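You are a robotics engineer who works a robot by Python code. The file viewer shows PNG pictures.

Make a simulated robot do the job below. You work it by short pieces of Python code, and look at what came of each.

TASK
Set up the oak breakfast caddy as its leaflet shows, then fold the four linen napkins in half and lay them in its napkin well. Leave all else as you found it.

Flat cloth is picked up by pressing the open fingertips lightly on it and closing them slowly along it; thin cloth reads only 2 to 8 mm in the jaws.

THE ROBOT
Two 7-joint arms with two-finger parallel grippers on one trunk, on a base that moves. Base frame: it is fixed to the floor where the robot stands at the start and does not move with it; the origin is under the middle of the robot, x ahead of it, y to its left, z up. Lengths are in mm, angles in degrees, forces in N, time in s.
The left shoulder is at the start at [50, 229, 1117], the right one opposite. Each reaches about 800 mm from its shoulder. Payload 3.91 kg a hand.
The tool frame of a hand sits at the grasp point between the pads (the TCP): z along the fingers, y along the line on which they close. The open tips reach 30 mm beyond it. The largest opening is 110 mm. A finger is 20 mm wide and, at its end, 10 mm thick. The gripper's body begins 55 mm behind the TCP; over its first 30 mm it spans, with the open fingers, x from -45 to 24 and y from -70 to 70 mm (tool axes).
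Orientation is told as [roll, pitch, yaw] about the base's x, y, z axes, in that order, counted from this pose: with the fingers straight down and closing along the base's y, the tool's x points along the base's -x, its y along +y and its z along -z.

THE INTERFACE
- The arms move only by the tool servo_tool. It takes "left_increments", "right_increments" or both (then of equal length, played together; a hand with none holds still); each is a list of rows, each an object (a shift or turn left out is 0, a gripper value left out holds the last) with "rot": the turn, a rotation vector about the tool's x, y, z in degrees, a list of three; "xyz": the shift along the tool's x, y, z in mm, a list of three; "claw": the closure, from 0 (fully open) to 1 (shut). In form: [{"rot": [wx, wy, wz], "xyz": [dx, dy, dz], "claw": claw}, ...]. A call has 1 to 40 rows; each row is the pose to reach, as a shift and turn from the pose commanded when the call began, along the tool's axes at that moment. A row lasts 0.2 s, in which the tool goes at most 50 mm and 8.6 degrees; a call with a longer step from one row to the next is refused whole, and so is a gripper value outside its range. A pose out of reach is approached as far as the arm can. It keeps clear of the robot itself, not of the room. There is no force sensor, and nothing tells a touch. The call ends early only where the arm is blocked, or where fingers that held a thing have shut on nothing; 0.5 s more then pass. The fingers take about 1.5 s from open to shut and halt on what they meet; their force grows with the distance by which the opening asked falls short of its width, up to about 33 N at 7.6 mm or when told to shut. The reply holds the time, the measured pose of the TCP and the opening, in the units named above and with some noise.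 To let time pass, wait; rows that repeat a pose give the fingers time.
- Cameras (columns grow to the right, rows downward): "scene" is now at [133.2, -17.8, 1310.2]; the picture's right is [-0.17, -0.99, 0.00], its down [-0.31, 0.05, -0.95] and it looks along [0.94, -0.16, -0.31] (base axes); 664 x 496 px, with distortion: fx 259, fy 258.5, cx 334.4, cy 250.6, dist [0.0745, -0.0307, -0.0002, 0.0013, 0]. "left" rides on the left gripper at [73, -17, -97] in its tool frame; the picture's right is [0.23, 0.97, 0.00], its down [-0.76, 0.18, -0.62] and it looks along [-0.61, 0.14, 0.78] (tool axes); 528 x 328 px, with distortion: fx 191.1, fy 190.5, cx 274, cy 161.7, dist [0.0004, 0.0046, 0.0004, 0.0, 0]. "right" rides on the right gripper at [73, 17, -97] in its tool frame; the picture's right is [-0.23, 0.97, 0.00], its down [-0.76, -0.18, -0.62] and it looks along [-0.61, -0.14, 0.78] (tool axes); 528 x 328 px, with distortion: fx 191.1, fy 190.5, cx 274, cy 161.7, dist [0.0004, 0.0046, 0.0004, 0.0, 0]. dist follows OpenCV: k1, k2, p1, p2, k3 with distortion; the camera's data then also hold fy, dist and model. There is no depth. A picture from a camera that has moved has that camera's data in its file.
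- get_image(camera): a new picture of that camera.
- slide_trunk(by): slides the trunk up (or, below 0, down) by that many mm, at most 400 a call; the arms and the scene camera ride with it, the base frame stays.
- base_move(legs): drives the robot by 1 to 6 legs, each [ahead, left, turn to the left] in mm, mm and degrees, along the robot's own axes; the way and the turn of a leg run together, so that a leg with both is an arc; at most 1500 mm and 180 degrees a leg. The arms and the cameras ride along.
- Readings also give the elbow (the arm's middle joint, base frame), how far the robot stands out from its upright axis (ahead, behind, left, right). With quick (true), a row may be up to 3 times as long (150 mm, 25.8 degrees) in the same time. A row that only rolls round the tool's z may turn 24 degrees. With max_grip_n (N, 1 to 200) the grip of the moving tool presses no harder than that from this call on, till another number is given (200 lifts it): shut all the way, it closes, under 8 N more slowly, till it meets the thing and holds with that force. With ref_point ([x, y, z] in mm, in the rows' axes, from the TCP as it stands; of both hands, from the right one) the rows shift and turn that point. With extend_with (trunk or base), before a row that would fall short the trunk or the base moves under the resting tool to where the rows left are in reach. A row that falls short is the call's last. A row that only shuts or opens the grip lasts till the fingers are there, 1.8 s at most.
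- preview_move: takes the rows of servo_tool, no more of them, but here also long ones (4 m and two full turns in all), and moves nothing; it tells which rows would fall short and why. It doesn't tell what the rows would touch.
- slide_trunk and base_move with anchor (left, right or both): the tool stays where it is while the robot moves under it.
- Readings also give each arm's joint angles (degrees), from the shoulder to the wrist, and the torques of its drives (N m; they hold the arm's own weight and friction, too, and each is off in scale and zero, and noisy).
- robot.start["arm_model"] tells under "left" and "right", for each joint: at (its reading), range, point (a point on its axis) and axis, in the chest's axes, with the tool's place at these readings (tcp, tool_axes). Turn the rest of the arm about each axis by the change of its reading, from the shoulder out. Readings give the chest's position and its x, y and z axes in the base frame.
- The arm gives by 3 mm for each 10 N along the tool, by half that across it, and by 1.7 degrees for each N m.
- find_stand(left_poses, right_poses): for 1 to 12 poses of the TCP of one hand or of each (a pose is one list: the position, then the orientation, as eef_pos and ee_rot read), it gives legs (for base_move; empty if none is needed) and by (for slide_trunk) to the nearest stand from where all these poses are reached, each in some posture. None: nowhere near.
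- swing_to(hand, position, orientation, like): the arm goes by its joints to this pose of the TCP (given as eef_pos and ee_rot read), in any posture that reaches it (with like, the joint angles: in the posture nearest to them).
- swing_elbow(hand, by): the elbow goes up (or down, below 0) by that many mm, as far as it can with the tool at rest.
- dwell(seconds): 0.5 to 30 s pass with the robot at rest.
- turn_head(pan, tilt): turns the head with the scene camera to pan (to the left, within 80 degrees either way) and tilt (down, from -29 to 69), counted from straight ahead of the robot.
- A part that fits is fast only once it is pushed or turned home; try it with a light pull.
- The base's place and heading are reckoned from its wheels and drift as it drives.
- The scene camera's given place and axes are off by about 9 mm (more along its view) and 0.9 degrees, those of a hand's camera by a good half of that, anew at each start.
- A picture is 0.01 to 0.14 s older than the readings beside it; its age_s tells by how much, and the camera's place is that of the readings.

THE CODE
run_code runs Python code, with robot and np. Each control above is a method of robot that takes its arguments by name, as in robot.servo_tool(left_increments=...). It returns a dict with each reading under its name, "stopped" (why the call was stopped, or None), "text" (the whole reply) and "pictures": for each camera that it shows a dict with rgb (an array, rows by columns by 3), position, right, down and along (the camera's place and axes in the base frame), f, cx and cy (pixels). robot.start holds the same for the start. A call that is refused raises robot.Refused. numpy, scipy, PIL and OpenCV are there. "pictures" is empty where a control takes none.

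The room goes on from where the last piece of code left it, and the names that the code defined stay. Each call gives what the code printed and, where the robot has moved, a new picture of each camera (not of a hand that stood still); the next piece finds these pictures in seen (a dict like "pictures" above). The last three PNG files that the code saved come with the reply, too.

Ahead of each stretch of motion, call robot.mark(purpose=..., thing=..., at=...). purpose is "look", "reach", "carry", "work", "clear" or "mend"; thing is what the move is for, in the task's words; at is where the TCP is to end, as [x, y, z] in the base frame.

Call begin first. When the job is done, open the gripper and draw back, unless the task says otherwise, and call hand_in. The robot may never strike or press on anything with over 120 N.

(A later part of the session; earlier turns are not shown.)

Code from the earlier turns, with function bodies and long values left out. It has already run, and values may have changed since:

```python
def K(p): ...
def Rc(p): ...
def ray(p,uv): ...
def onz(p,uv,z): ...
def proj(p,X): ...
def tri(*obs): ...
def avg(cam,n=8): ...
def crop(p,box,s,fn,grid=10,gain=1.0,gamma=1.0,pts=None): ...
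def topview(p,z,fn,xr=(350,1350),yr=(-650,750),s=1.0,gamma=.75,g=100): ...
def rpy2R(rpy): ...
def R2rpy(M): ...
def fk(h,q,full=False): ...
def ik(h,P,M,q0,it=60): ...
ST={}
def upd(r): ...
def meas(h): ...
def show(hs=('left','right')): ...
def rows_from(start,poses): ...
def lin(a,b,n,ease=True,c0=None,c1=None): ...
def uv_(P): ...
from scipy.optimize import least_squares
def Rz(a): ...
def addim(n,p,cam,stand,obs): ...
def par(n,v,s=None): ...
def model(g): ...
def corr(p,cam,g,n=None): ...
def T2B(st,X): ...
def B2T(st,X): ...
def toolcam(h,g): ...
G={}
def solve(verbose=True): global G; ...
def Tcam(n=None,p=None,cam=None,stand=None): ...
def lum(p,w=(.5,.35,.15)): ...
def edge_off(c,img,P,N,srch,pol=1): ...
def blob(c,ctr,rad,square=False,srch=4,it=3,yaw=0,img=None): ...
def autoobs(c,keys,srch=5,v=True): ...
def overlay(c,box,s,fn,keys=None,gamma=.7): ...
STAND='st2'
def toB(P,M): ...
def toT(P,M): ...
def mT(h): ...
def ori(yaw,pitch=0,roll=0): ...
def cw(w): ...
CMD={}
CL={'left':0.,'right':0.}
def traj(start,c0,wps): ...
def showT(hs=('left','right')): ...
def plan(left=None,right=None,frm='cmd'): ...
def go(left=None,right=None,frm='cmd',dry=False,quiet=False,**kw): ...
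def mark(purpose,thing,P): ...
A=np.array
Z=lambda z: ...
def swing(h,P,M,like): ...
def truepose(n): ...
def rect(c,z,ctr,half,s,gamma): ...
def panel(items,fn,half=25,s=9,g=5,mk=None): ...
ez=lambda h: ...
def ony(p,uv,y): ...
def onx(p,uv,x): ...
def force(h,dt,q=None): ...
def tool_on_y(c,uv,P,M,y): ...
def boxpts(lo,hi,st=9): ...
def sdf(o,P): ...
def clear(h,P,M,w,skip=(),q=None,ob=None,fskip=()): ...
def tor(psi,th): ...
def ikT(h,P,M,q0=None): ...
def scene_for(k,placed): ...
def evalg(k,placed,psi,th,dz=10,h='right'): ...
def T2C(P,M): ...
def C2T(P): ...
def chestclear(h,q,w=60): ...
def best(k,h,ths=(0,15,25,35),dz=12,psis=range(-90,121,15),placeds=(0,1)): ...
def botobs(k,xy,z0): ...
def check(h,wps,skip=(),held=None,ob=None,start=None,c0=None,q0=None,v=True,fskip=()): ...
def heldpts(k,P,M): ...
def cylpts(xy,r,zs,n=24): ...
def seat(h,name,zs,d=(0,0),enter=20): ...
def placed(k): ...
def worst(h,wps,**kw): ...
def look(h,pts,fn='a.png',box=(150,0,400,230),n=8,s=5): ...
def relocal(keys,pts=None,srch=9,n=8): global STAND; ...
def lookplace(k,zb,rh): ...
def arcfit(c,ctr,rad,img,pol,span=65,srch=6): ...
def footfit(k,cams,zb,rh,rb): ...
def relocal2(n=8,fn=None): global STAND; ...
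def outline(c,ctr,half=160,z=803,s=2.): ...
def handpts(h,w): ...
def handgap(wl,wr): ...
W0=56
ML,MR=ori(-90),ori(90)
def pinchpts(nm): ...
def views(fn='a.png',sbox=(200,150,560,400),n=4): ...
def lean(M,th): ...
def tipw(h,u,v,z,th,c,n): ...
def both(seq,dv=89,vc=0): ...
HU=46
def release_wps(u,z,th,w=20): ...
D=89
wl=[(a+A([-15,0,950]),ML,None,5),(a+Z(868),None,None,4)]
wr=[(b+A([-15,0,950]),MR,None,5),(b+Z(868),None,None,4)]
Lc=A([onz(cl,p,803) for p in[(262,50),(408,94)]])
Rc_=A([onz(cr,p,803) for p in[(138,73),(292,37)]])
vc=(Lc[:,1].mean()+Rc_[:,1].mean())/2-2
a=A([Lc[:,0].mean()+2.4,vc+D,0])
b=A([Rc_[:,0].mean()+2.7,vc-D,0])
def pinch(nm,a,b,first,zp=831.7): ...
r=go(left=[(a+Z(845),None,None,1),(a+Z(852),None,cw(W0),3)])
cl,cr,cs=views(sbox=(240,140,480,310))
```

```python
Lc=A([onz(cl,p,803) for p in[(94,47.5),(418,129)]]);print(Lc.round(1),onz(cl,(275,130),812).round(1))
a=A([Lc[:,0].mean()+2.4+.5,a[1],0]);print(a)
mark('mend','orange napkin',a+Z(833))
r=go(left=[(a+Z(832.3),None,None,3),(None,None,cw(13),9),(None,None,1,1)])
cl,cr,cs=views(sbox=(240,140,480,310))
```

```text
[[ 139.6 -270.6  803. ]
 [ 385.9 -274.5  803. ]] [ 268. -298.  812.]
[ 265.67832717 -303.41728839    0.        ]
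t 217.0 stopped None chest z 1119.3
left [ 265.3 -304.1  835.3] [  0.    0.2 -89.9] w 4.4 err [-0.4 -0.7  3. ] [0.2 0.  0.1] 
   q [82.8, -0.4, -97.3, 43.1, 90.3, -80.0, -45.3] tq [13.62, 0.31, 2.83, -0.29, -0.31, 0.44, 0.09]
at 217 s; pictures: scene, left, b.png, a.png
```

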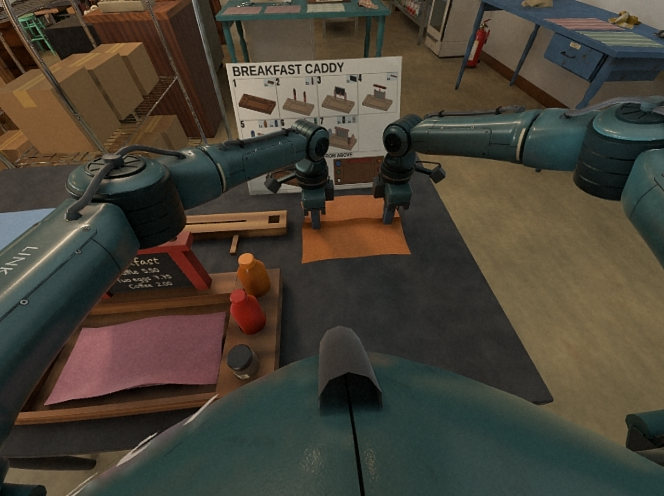

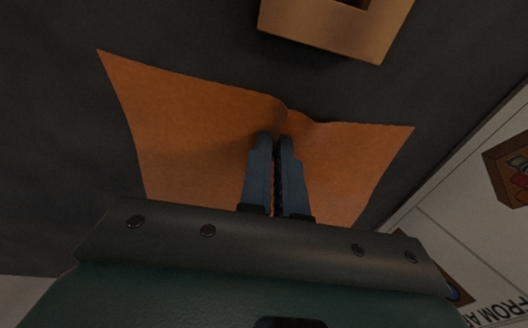

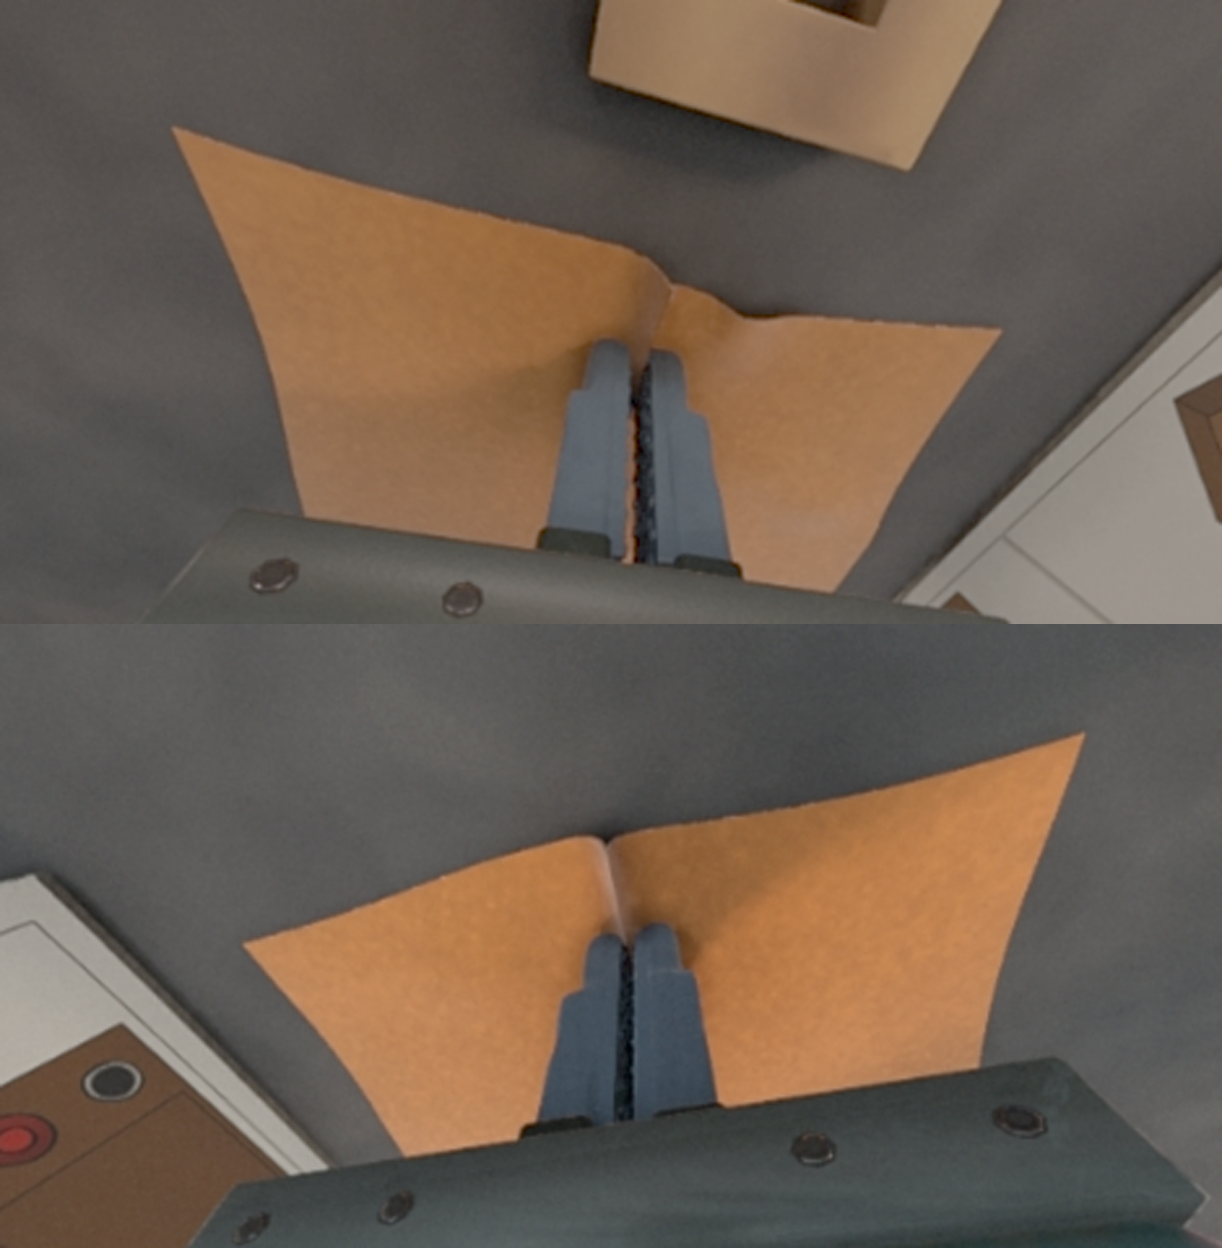

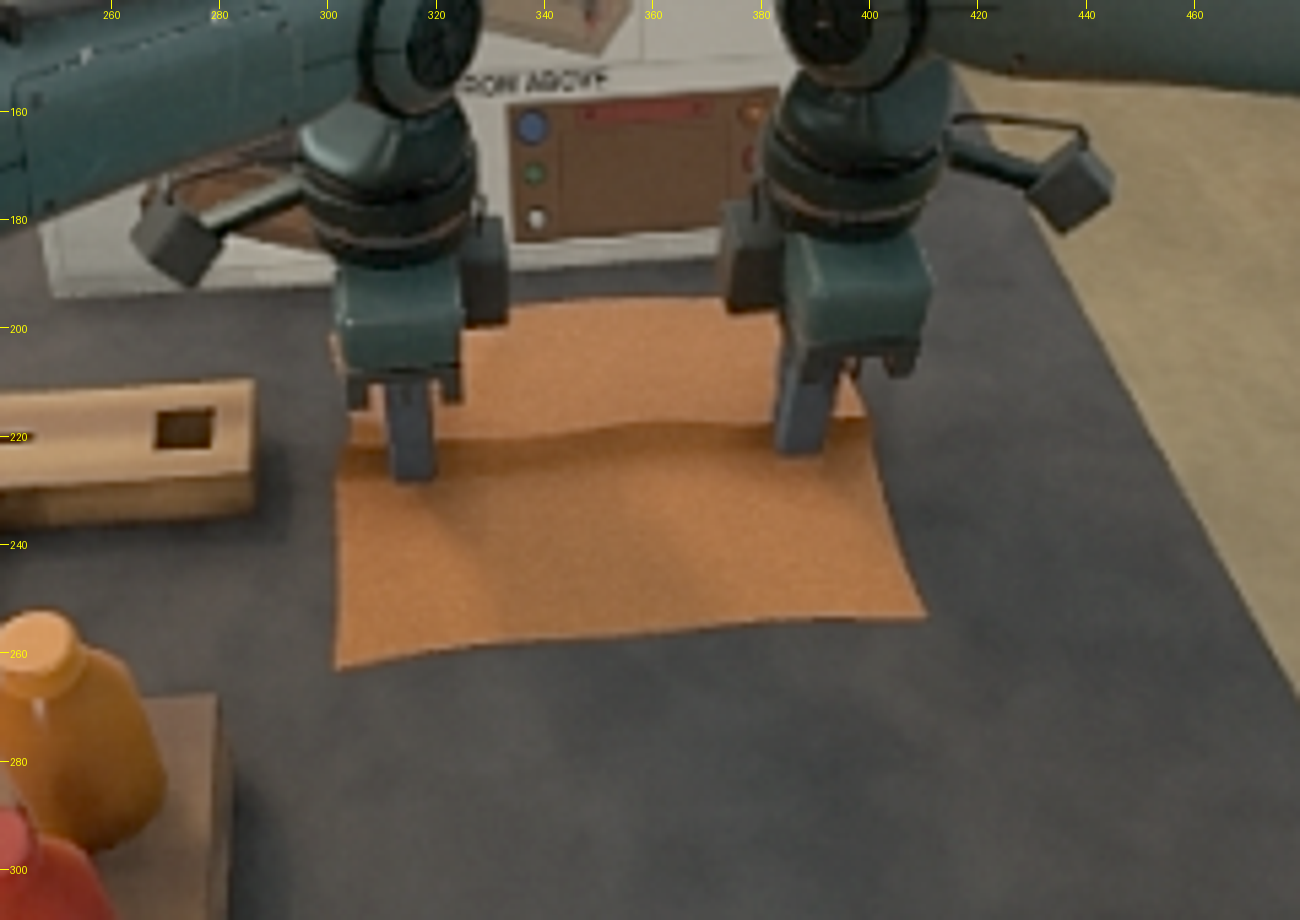

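```python
rb=B2T(G[STAND],A(ST['chest position']));hd=ST['robot x, y, heading'][2]-G[STAND][2]
dv=np.linalg.norm(a-b)/2+.5;print(dv)
def carry_in(a,b,uc,vc,n=9):
    f=lambda p,s:[(p+Z(900),None,None,4),(p+A([-12,0,985]),None,None,3),(A([uc,vc+s*dv,1098]),None,None,n)]
    return f(a,1),f(b,-1)
wl,wr=carry_in(a,b,rb[0]+410,rb[1]-200,7)
worst('left',wl,fskip=('table',));worst('right',wr,fskip=('table',))
mark('work','orange napkin',wr[-1][0])
r=go(left=wl,right=wr)
cl,cr,cs=views(sbox=(320,60,660,320))
```

```text
89.54832938881964
clear ((44.5, 'dowR/arm'), 1) held None step 44 0.0 ik 0 margin 15 chest 126
clear ((96.4, 'table/body'), 1) held None step 43 0.0 ik 0 margin 14 chest 233
t 220.3 stopped None chest z 1118.2
left [  91.6 -425.3 1098.7] [ -0.2   0.  -89.9] w 2.0 err [-0.1  0.3  0.7] [-0.   0.2  0.1] 
   q [110.3, -5.7, -83.3, 70.5, 108.0, -100.8, -10.1] tq [12.08, 3.22, 5.19, -1.71, -0.05, -0.09, 0.05]
right [  91.4 -604.3 1098.9] [-0.2  0.  90.1] w 2.0 err [-0.3  0.4  0.9] [ 0.  -0.2  0.1] 
   q [124.8, 58.9, -102.1, 105.0, 111.8, -102.5, -44.0] tq [10.31, -4.68, 3.49, -2.01, -0.09, -0.21, -0.04]
at 222 s; pictures: scene, right, left, b.png, a.png
```

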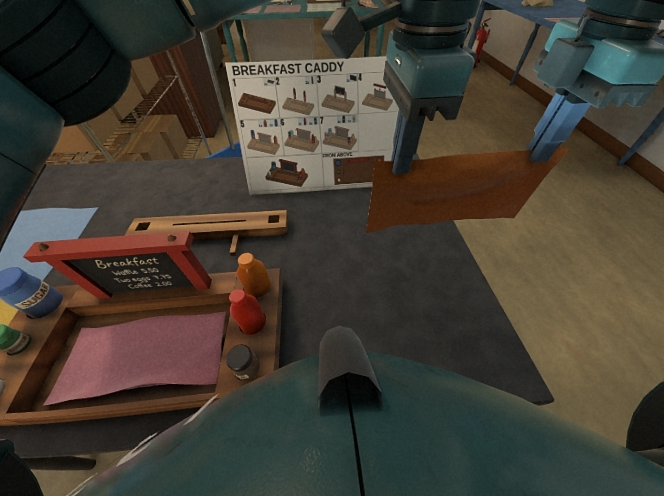

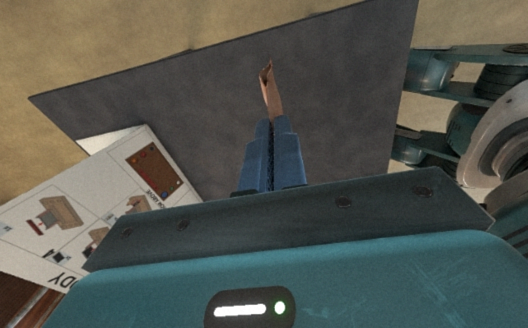

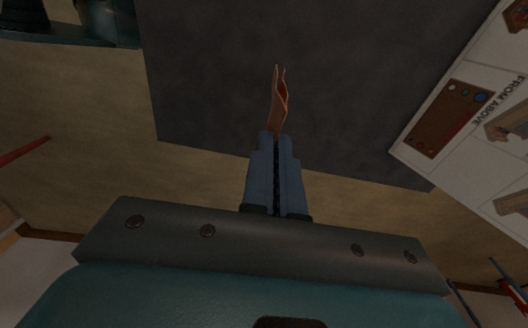

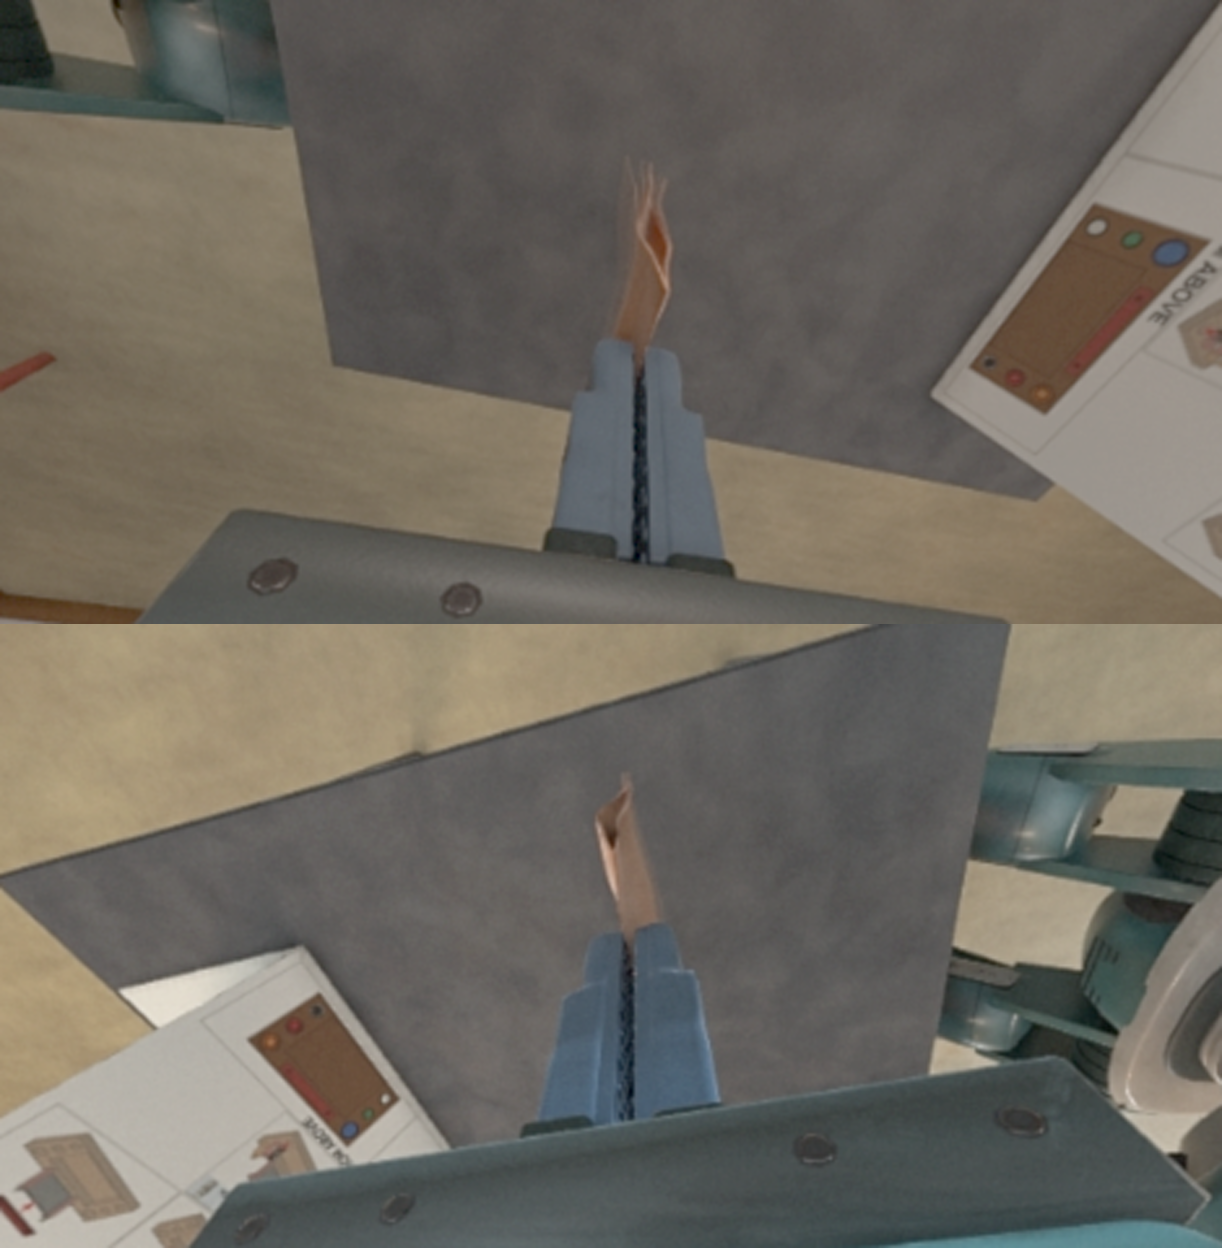

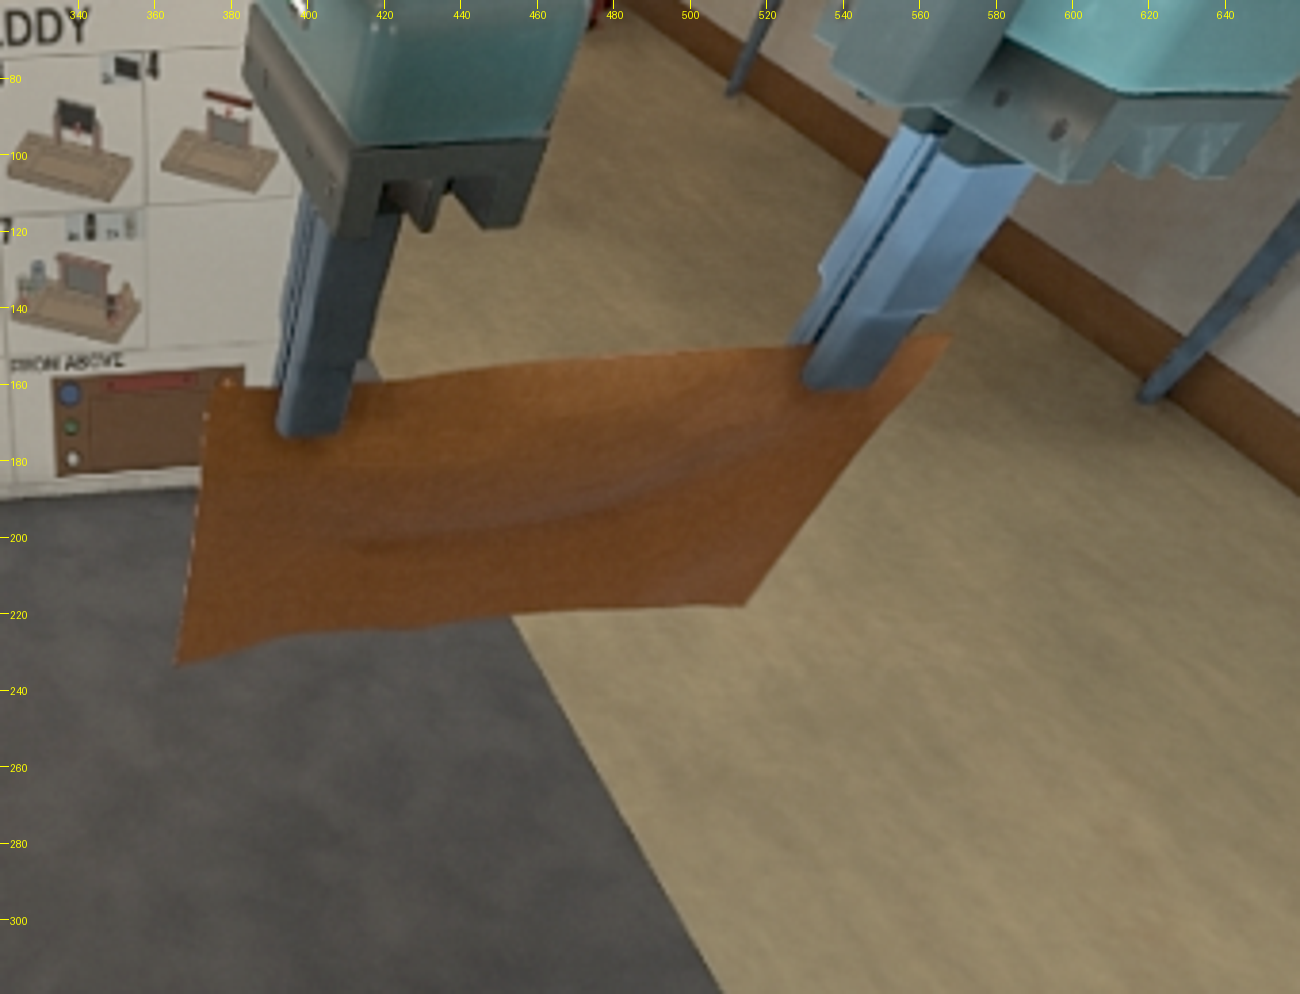

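```python
print([onx(cs,p,92).round() for p in[(365,234),(514.5,217.7),(375,161),(568,147.5)]])
mark('carry','orange napkin',A([-24,-89,1098]))
r=upd(robot.base_move(legs=[[-121,506,0]]));print(r['stopped'],ST['left_gripper_width'],ST['right_gripper_width'])
cs=relocal2()
overlay(cs,(200,120,664,400),2.8,'a.png',keys=['cNL','cNR','cFL','wNL','wFL','wNR','wFR','rFL','rNL','n_yFR','n_yNR','n_bNR','n_bFR'])
print(CMD['left'][0],CMD['right'][0])
```

```text
[array([  92., -388.,  943.]), array([  92., -637.,  955.]), array([  92., -390., 1080.]), array([  92., -640., 1078.])]
None 2.0 2.0
stand shift [ 0.25  0.73 -0.3 ] inliers 40 of 64
robot in T [-438.6  168.4 1118.4] 0.53
[ -27.00283567   66.23328121 1098.3       ] [ -23.71119736 -112.86681683 1097.8       ]
at 227 s; pictures: scene, right, left, a.png
```

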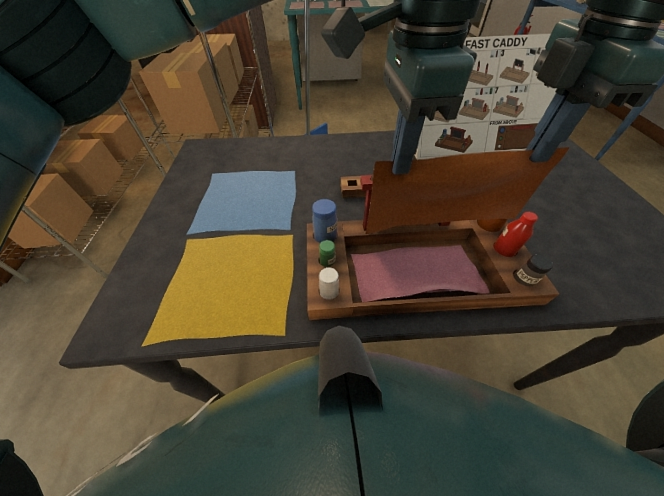

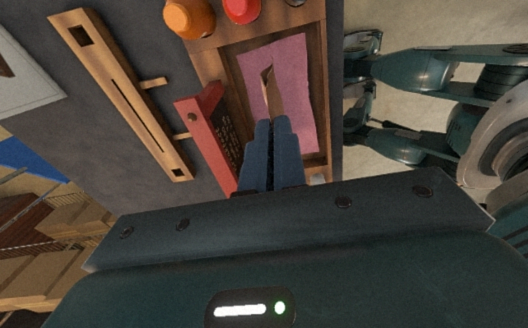

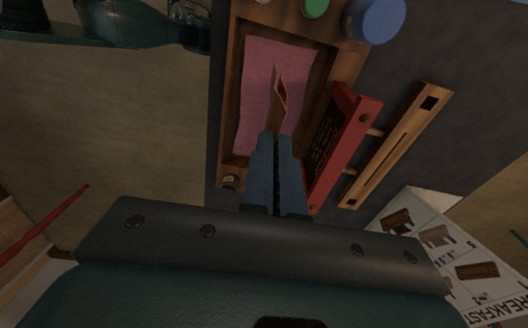

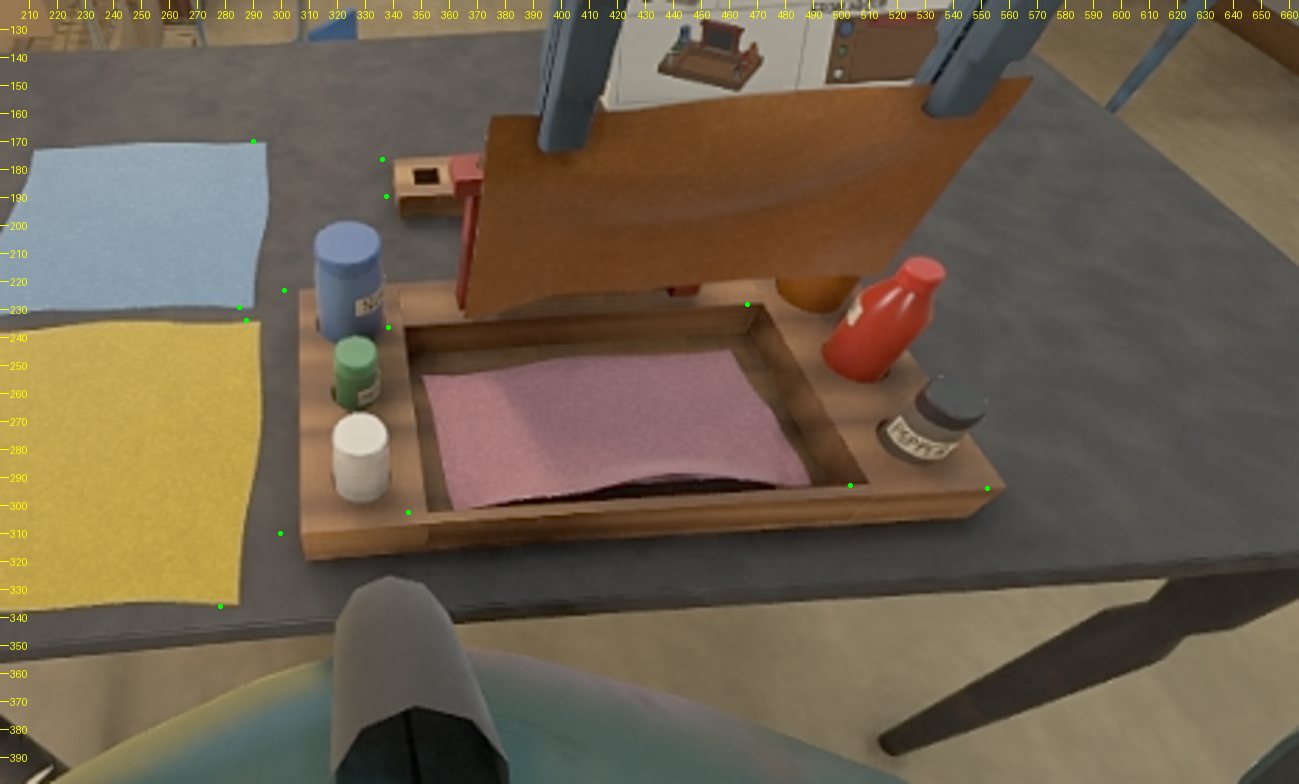

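```python
def fixstand(c,obs):
    X=model(G);a=A([X[k] for k in obs]);b=T2B(G[STAND],[onz(c,obs[k],X[k][2]) for k in obs])
    s=least_squares(lambda x:(T2B(x,a)-b)[:,:2].ravel(),G[STAND]);print('shift',(s.x-G[STAND]).round(1),'res',abs(s.fun).max().round(1));G[STAND]=s.x
fixstand(cs,dict(cFL=(306.3,223),wFL=(344.3,236),wFR=(472,228),wNR=(509.7,291.7),cNR=(558.5,293),wNL=(351,302)))
cs=relocal2()
overlay(cs,(200,120,664,400),2.8,'a.png',keys=['cNL','cNR','cFL','wNL','wFL','wNR','wFR','rFL','rNL','n_yFR','n_yNR','n_bNR','n_bFR'])
print(CMD['left'][0],CMD['right'][0])
dv=np.linalg.norm(CMD['left'][0]-CMD['right'][0])/2+.3;print(dv)
wl,wr=both([(5,1050,0,None,3),(38,995,0,None,3),(HU,948,0,None,3)],dv=dv)
DR=[(43,931,4,None,2),(18,902,11,None,3),(-17,871,14,None,3),(-49,844,15,None,3),(-67,826,15,None,3)]
l3,r3=both(DR,dv=dv)
worst('left',wl+l3,fskip=('floor','table'));worst('right',wr+r3,fskip=('floor','table'));go(left=wl+l3,right=wr+r3,dry=True);
```

```text
shift [ -2.9 -11.6   0. ] res 1.9
stand shift [-0.62 -0.35  0.1 ] inliers 54 of 64
robot in T [-438.2  181.9 1118.4] 0.4
[ -26.8103533    78.79041812 1098.3       ] [ -23.93634996 -100.31686845 1097.8       ]
89.86552070970167
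clear ((12.1, 'rail/finger'), 9) held None step 24 2.6 ik 0 margin 14 chest 88
clear ((12.1, 'rail/finger'), 9) held None step 24 2.6 ik 0 margin 11 chest 182
PREVIEW: every row is in reach
at 227 s; pictures: scene, a.png
```

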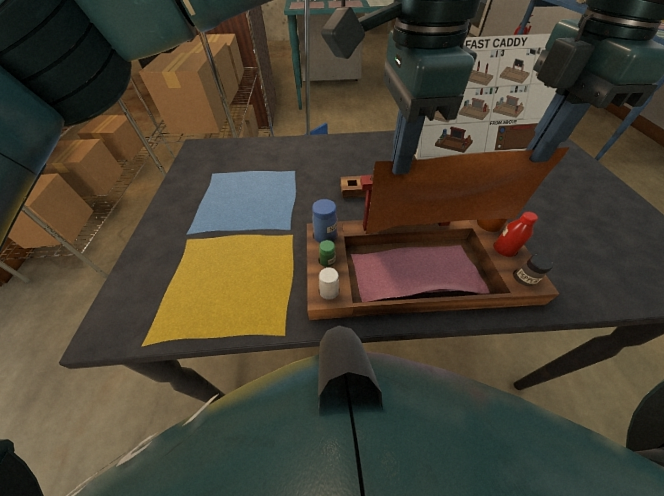

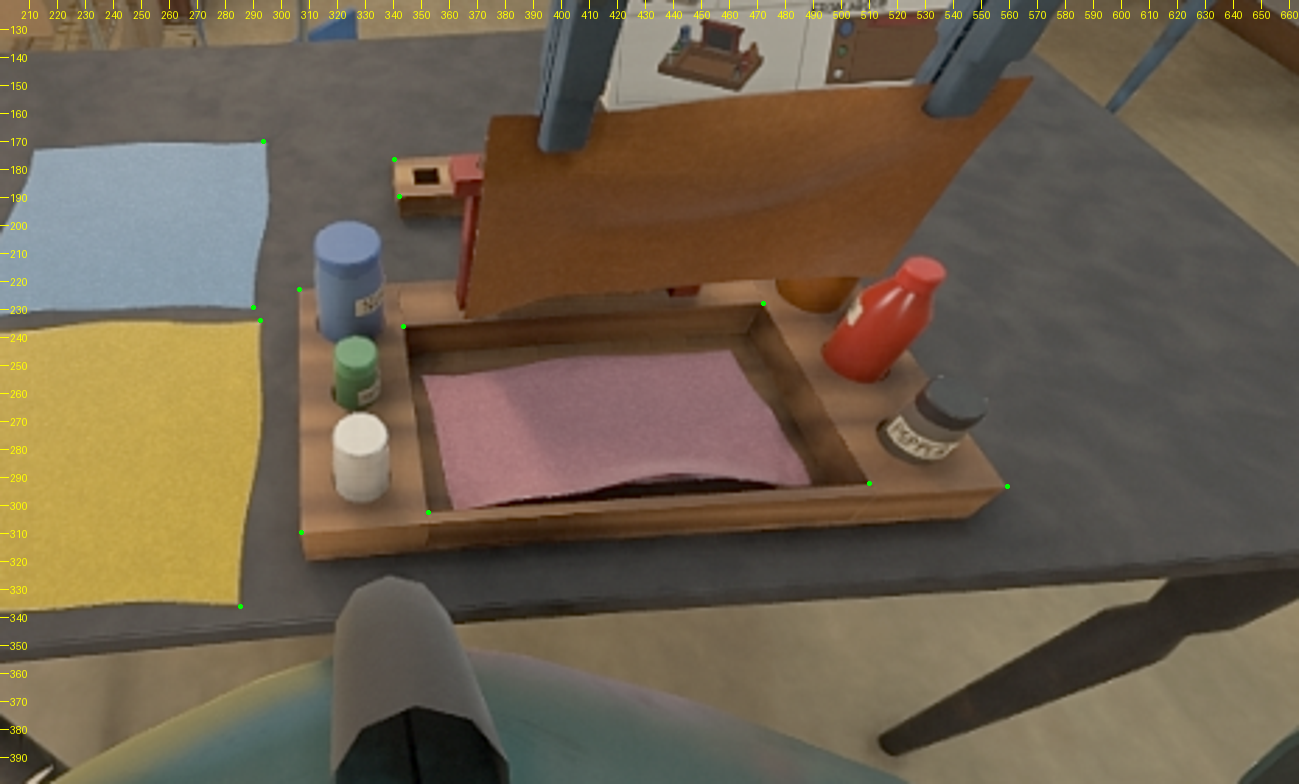

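```python
wl,wr=both([(5,1050,0,None,3),(34,995,0,None,3),(42,948,0,None,4)],dv=dv)
DR=[(40,931,4,None,2),(16,902,11,None,3),(-19,871,14,None,3),(-50,844,15,None,3),(-68,825,15,None,3)]
l3,r3=both(DR,dv=dv)
mark('carry','orange napkin',r3[-1][0])
r=go(left=wl+l3,right=wr+r3)
cl,cr,cs=views(sbox=(280,180,600,360))
```

```text
t 232.5 stopped None chest z 1117.8
left [-76.4  89.8 854.5] [ 14.8   0.1 -90.1] w 2.0 err [-0.7 -0.1  0.5] [ 0.1  0.2 -0.1] 
   q [92.5, -3.9, -106.5, 99.4, 74.9, -76.9, 16.3] tq [11.14, 0.84, 5.31, -0.13, -0.23, -0.35, 0.04]
right [-76.  -89.2 854.4] [-14.9   0.1  89.9] w 2.0 err [-0.2  0.7  0.4] [-0.1  0.1 -0.1] 
   q [98.3, 72.4, -117.7, 133.6, 63.5, -67.8, -22.5] tq [8.58, -1.68, 3.22, -0.3, -0.35, -0.22, -0.05]
at 232 s; pictures: scene, right, left, b.png, a.png
```

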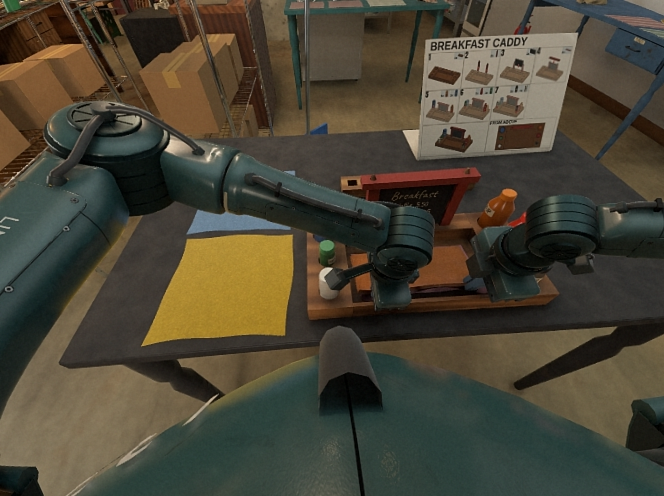

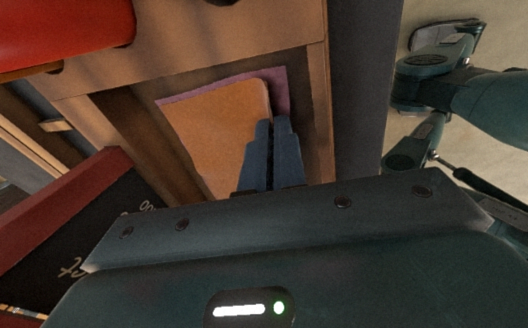

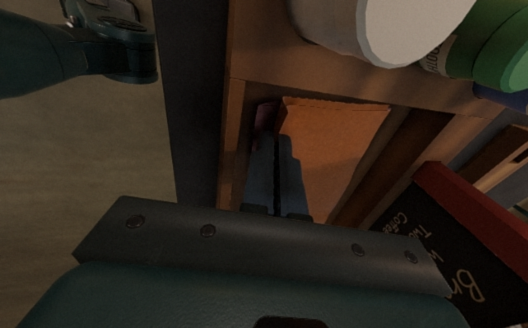

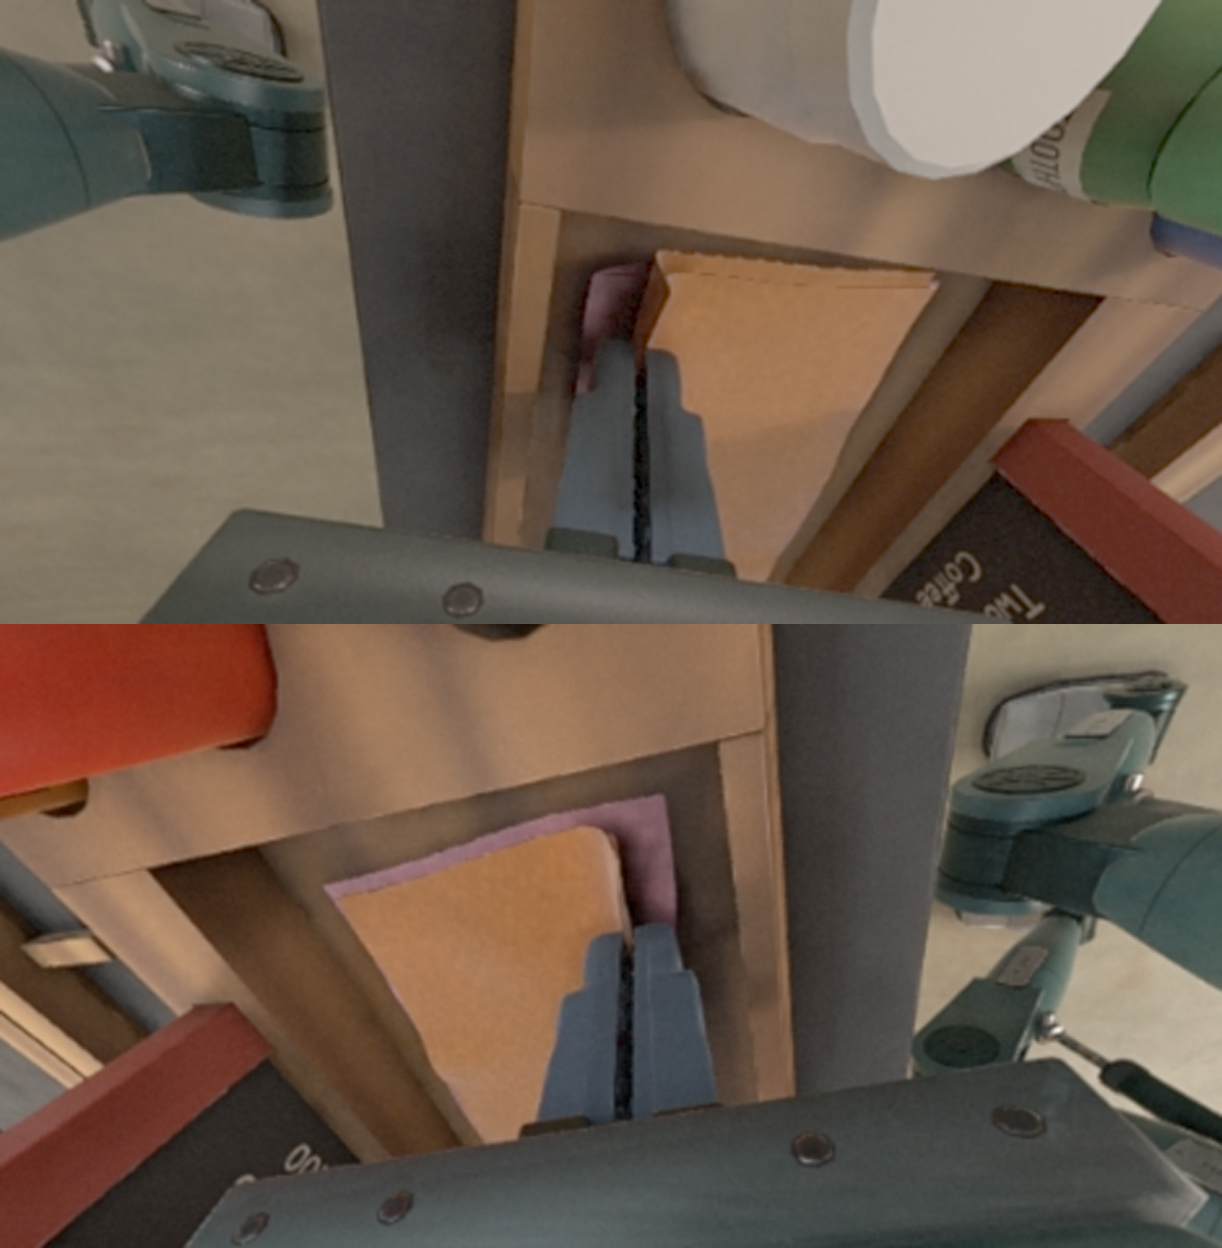

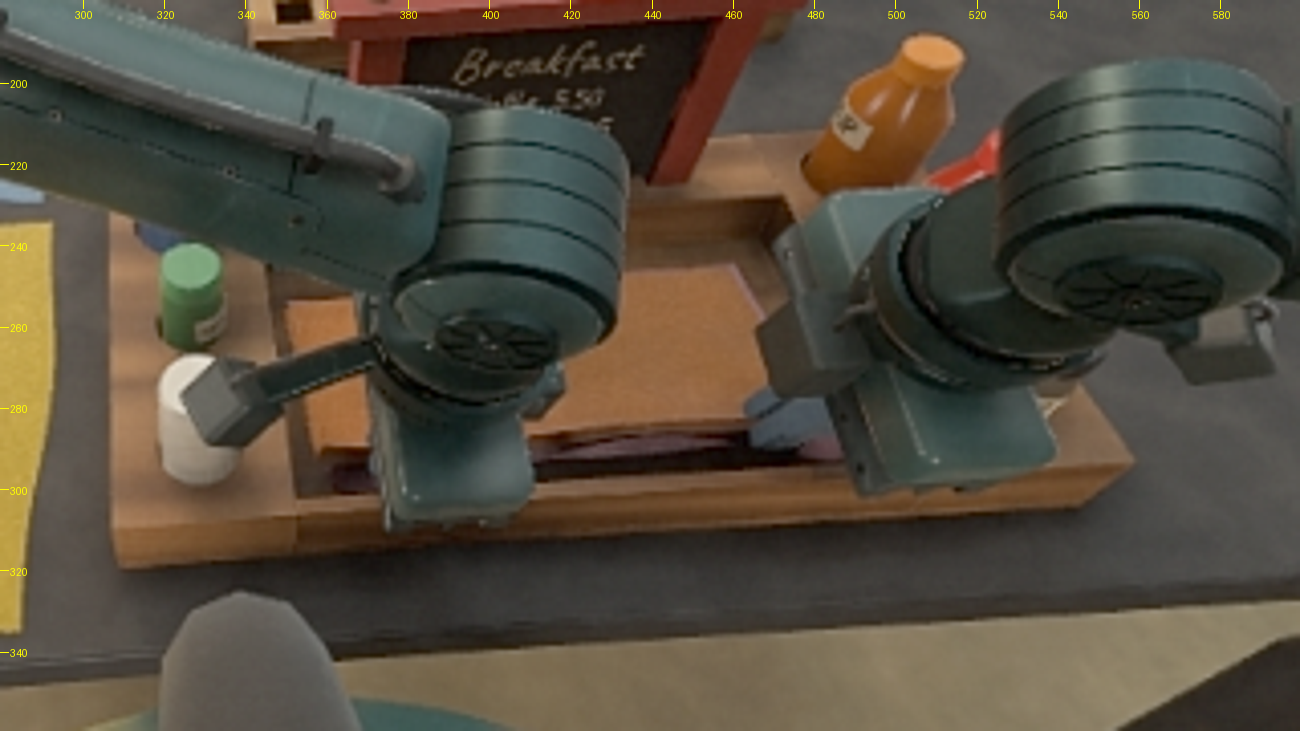

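```python
a,b=pinchpts('yellow')
l4,r4=both([(-68,825,15,cw(20),1),(-68,825,15,None,1),(-77,861,15,None,3)],dv=dv)
l4+=[(A([-62,115,1000.]),lean(ML,5),cw(W0),5),(a+A([-15,-40,1000]),ML,None,8),(a+Z(900),None,None,5)]
r4+=[(A([-62,-63,1000.]),lean(MR,5),cw(W0),5),(b+A([-15,-40,1000]),MR,None,8),(b+Z(900),None,None,5)]
e1,q1=worst('left',l4,fskip=('floor','table'));e2,q2=worst('right',r4,fskip=('floor','table'));handgap(l4,r4)
worst('right',[(b+Z(831),None,None,3)],start=e2,q0=q2,fskip=('table',))
mark('reach','yellow napkin',b+Z(832))
r=go(left=l4,right=r4)
cl,cr,cs=views(sbox=(320,200,560,330))
```

```text
clear ((5.2, 'cf/finger'), 1) held None step 54 2.7 ik 0 margin 19 chest 80
clear ((5.2, 'cf/finger'), 1) held None step 54 2.7 ik 0 margin 7 chest 140
Traceback (most recent call last):
  File "code96", line 6, in <module>
    e1,q1=worst('left',l4,fskip=('floor','table'));e2,q2=worst('right',r4,fskip=('floor','table'));handgap(l4,r4)
                                                                                                   ~~~~~~~^^^^^^^
  File "code79", line 16, in handgap
    st,tr,_=plan(wl,wr);o=[]
            ~~~~^^^^^^^
  File "code22", line 37, in plan
    assert ds<49.5 and dr<8.5 and n<=40,(h,ds,dr,n)
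           ^^^^^^^^^^^^^^^^^^^^^^^^^^^^
AssertionError: ('left', np.float64(54.232984301997824), np.float64(2.7218320610687035), 23)
at 232 s; pictures: none, as the robot has not moved
```

```python
l4[4]=l4[4][:3]+(10,);r4[4]=r4[4][:3]+(10,)
e1,q1=worst('left',l4,fskip=('floor','table'));e2,q2=worst('right',r4,fskip=('floor','table'));handgap(l4,r4)
worst('right',[(b+Z(831),None,None,3)],start=e2,q0=q2,fskip=('table',))
mark('reach','yellow napkin',b+Z(832))
r=go(left=l4,right=r4)
cl,cr,cs=views(sbox=(320,200,560,330))
```

```text
clear ((5.2, 'cf/finger'), 1) held None step 43 2.8 ik 0 margin 19 chest 80
clear ((5.2, 'cf/finger'), 1) held None step 43 2.8 ik 0 margin 7 chest 140
hand gap 81
clear ((35.1, 'salt/body'), 3) held None step 29 0.0 ik 0 margin 14 chest 138
t 238.1 stopped None chest z 1118.2
left [ -1.8 474.7 898.8] [  0.    0.2 -90. ] w 56.4 err [ 0.2  0.7 -1.2] [ 0.2 -0.  -0. ] 
   q [89.2, 61.0, -94.3, 107.2, 88.0, -85.4, -44.2] tq [10.3, 1.27, 5.75, 0.37, -0.12, -0.03, 0.08]
right [ -8.3 296.8 899.6] [-0.2  0.2 89.9] w 56.4 err [-0.3  0.8 -0.4] [-0.2 -0.2 -0.1] 
   q [98.9, -7.4, -106.7, 74.0, 103.6, -75.7, -11.1] tq [14.72, 0.98, 3.72, -1.44, -0.17, 0.09, 0.05]
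at 238 s; pictures: scene, right, left, b.png, a.png
```

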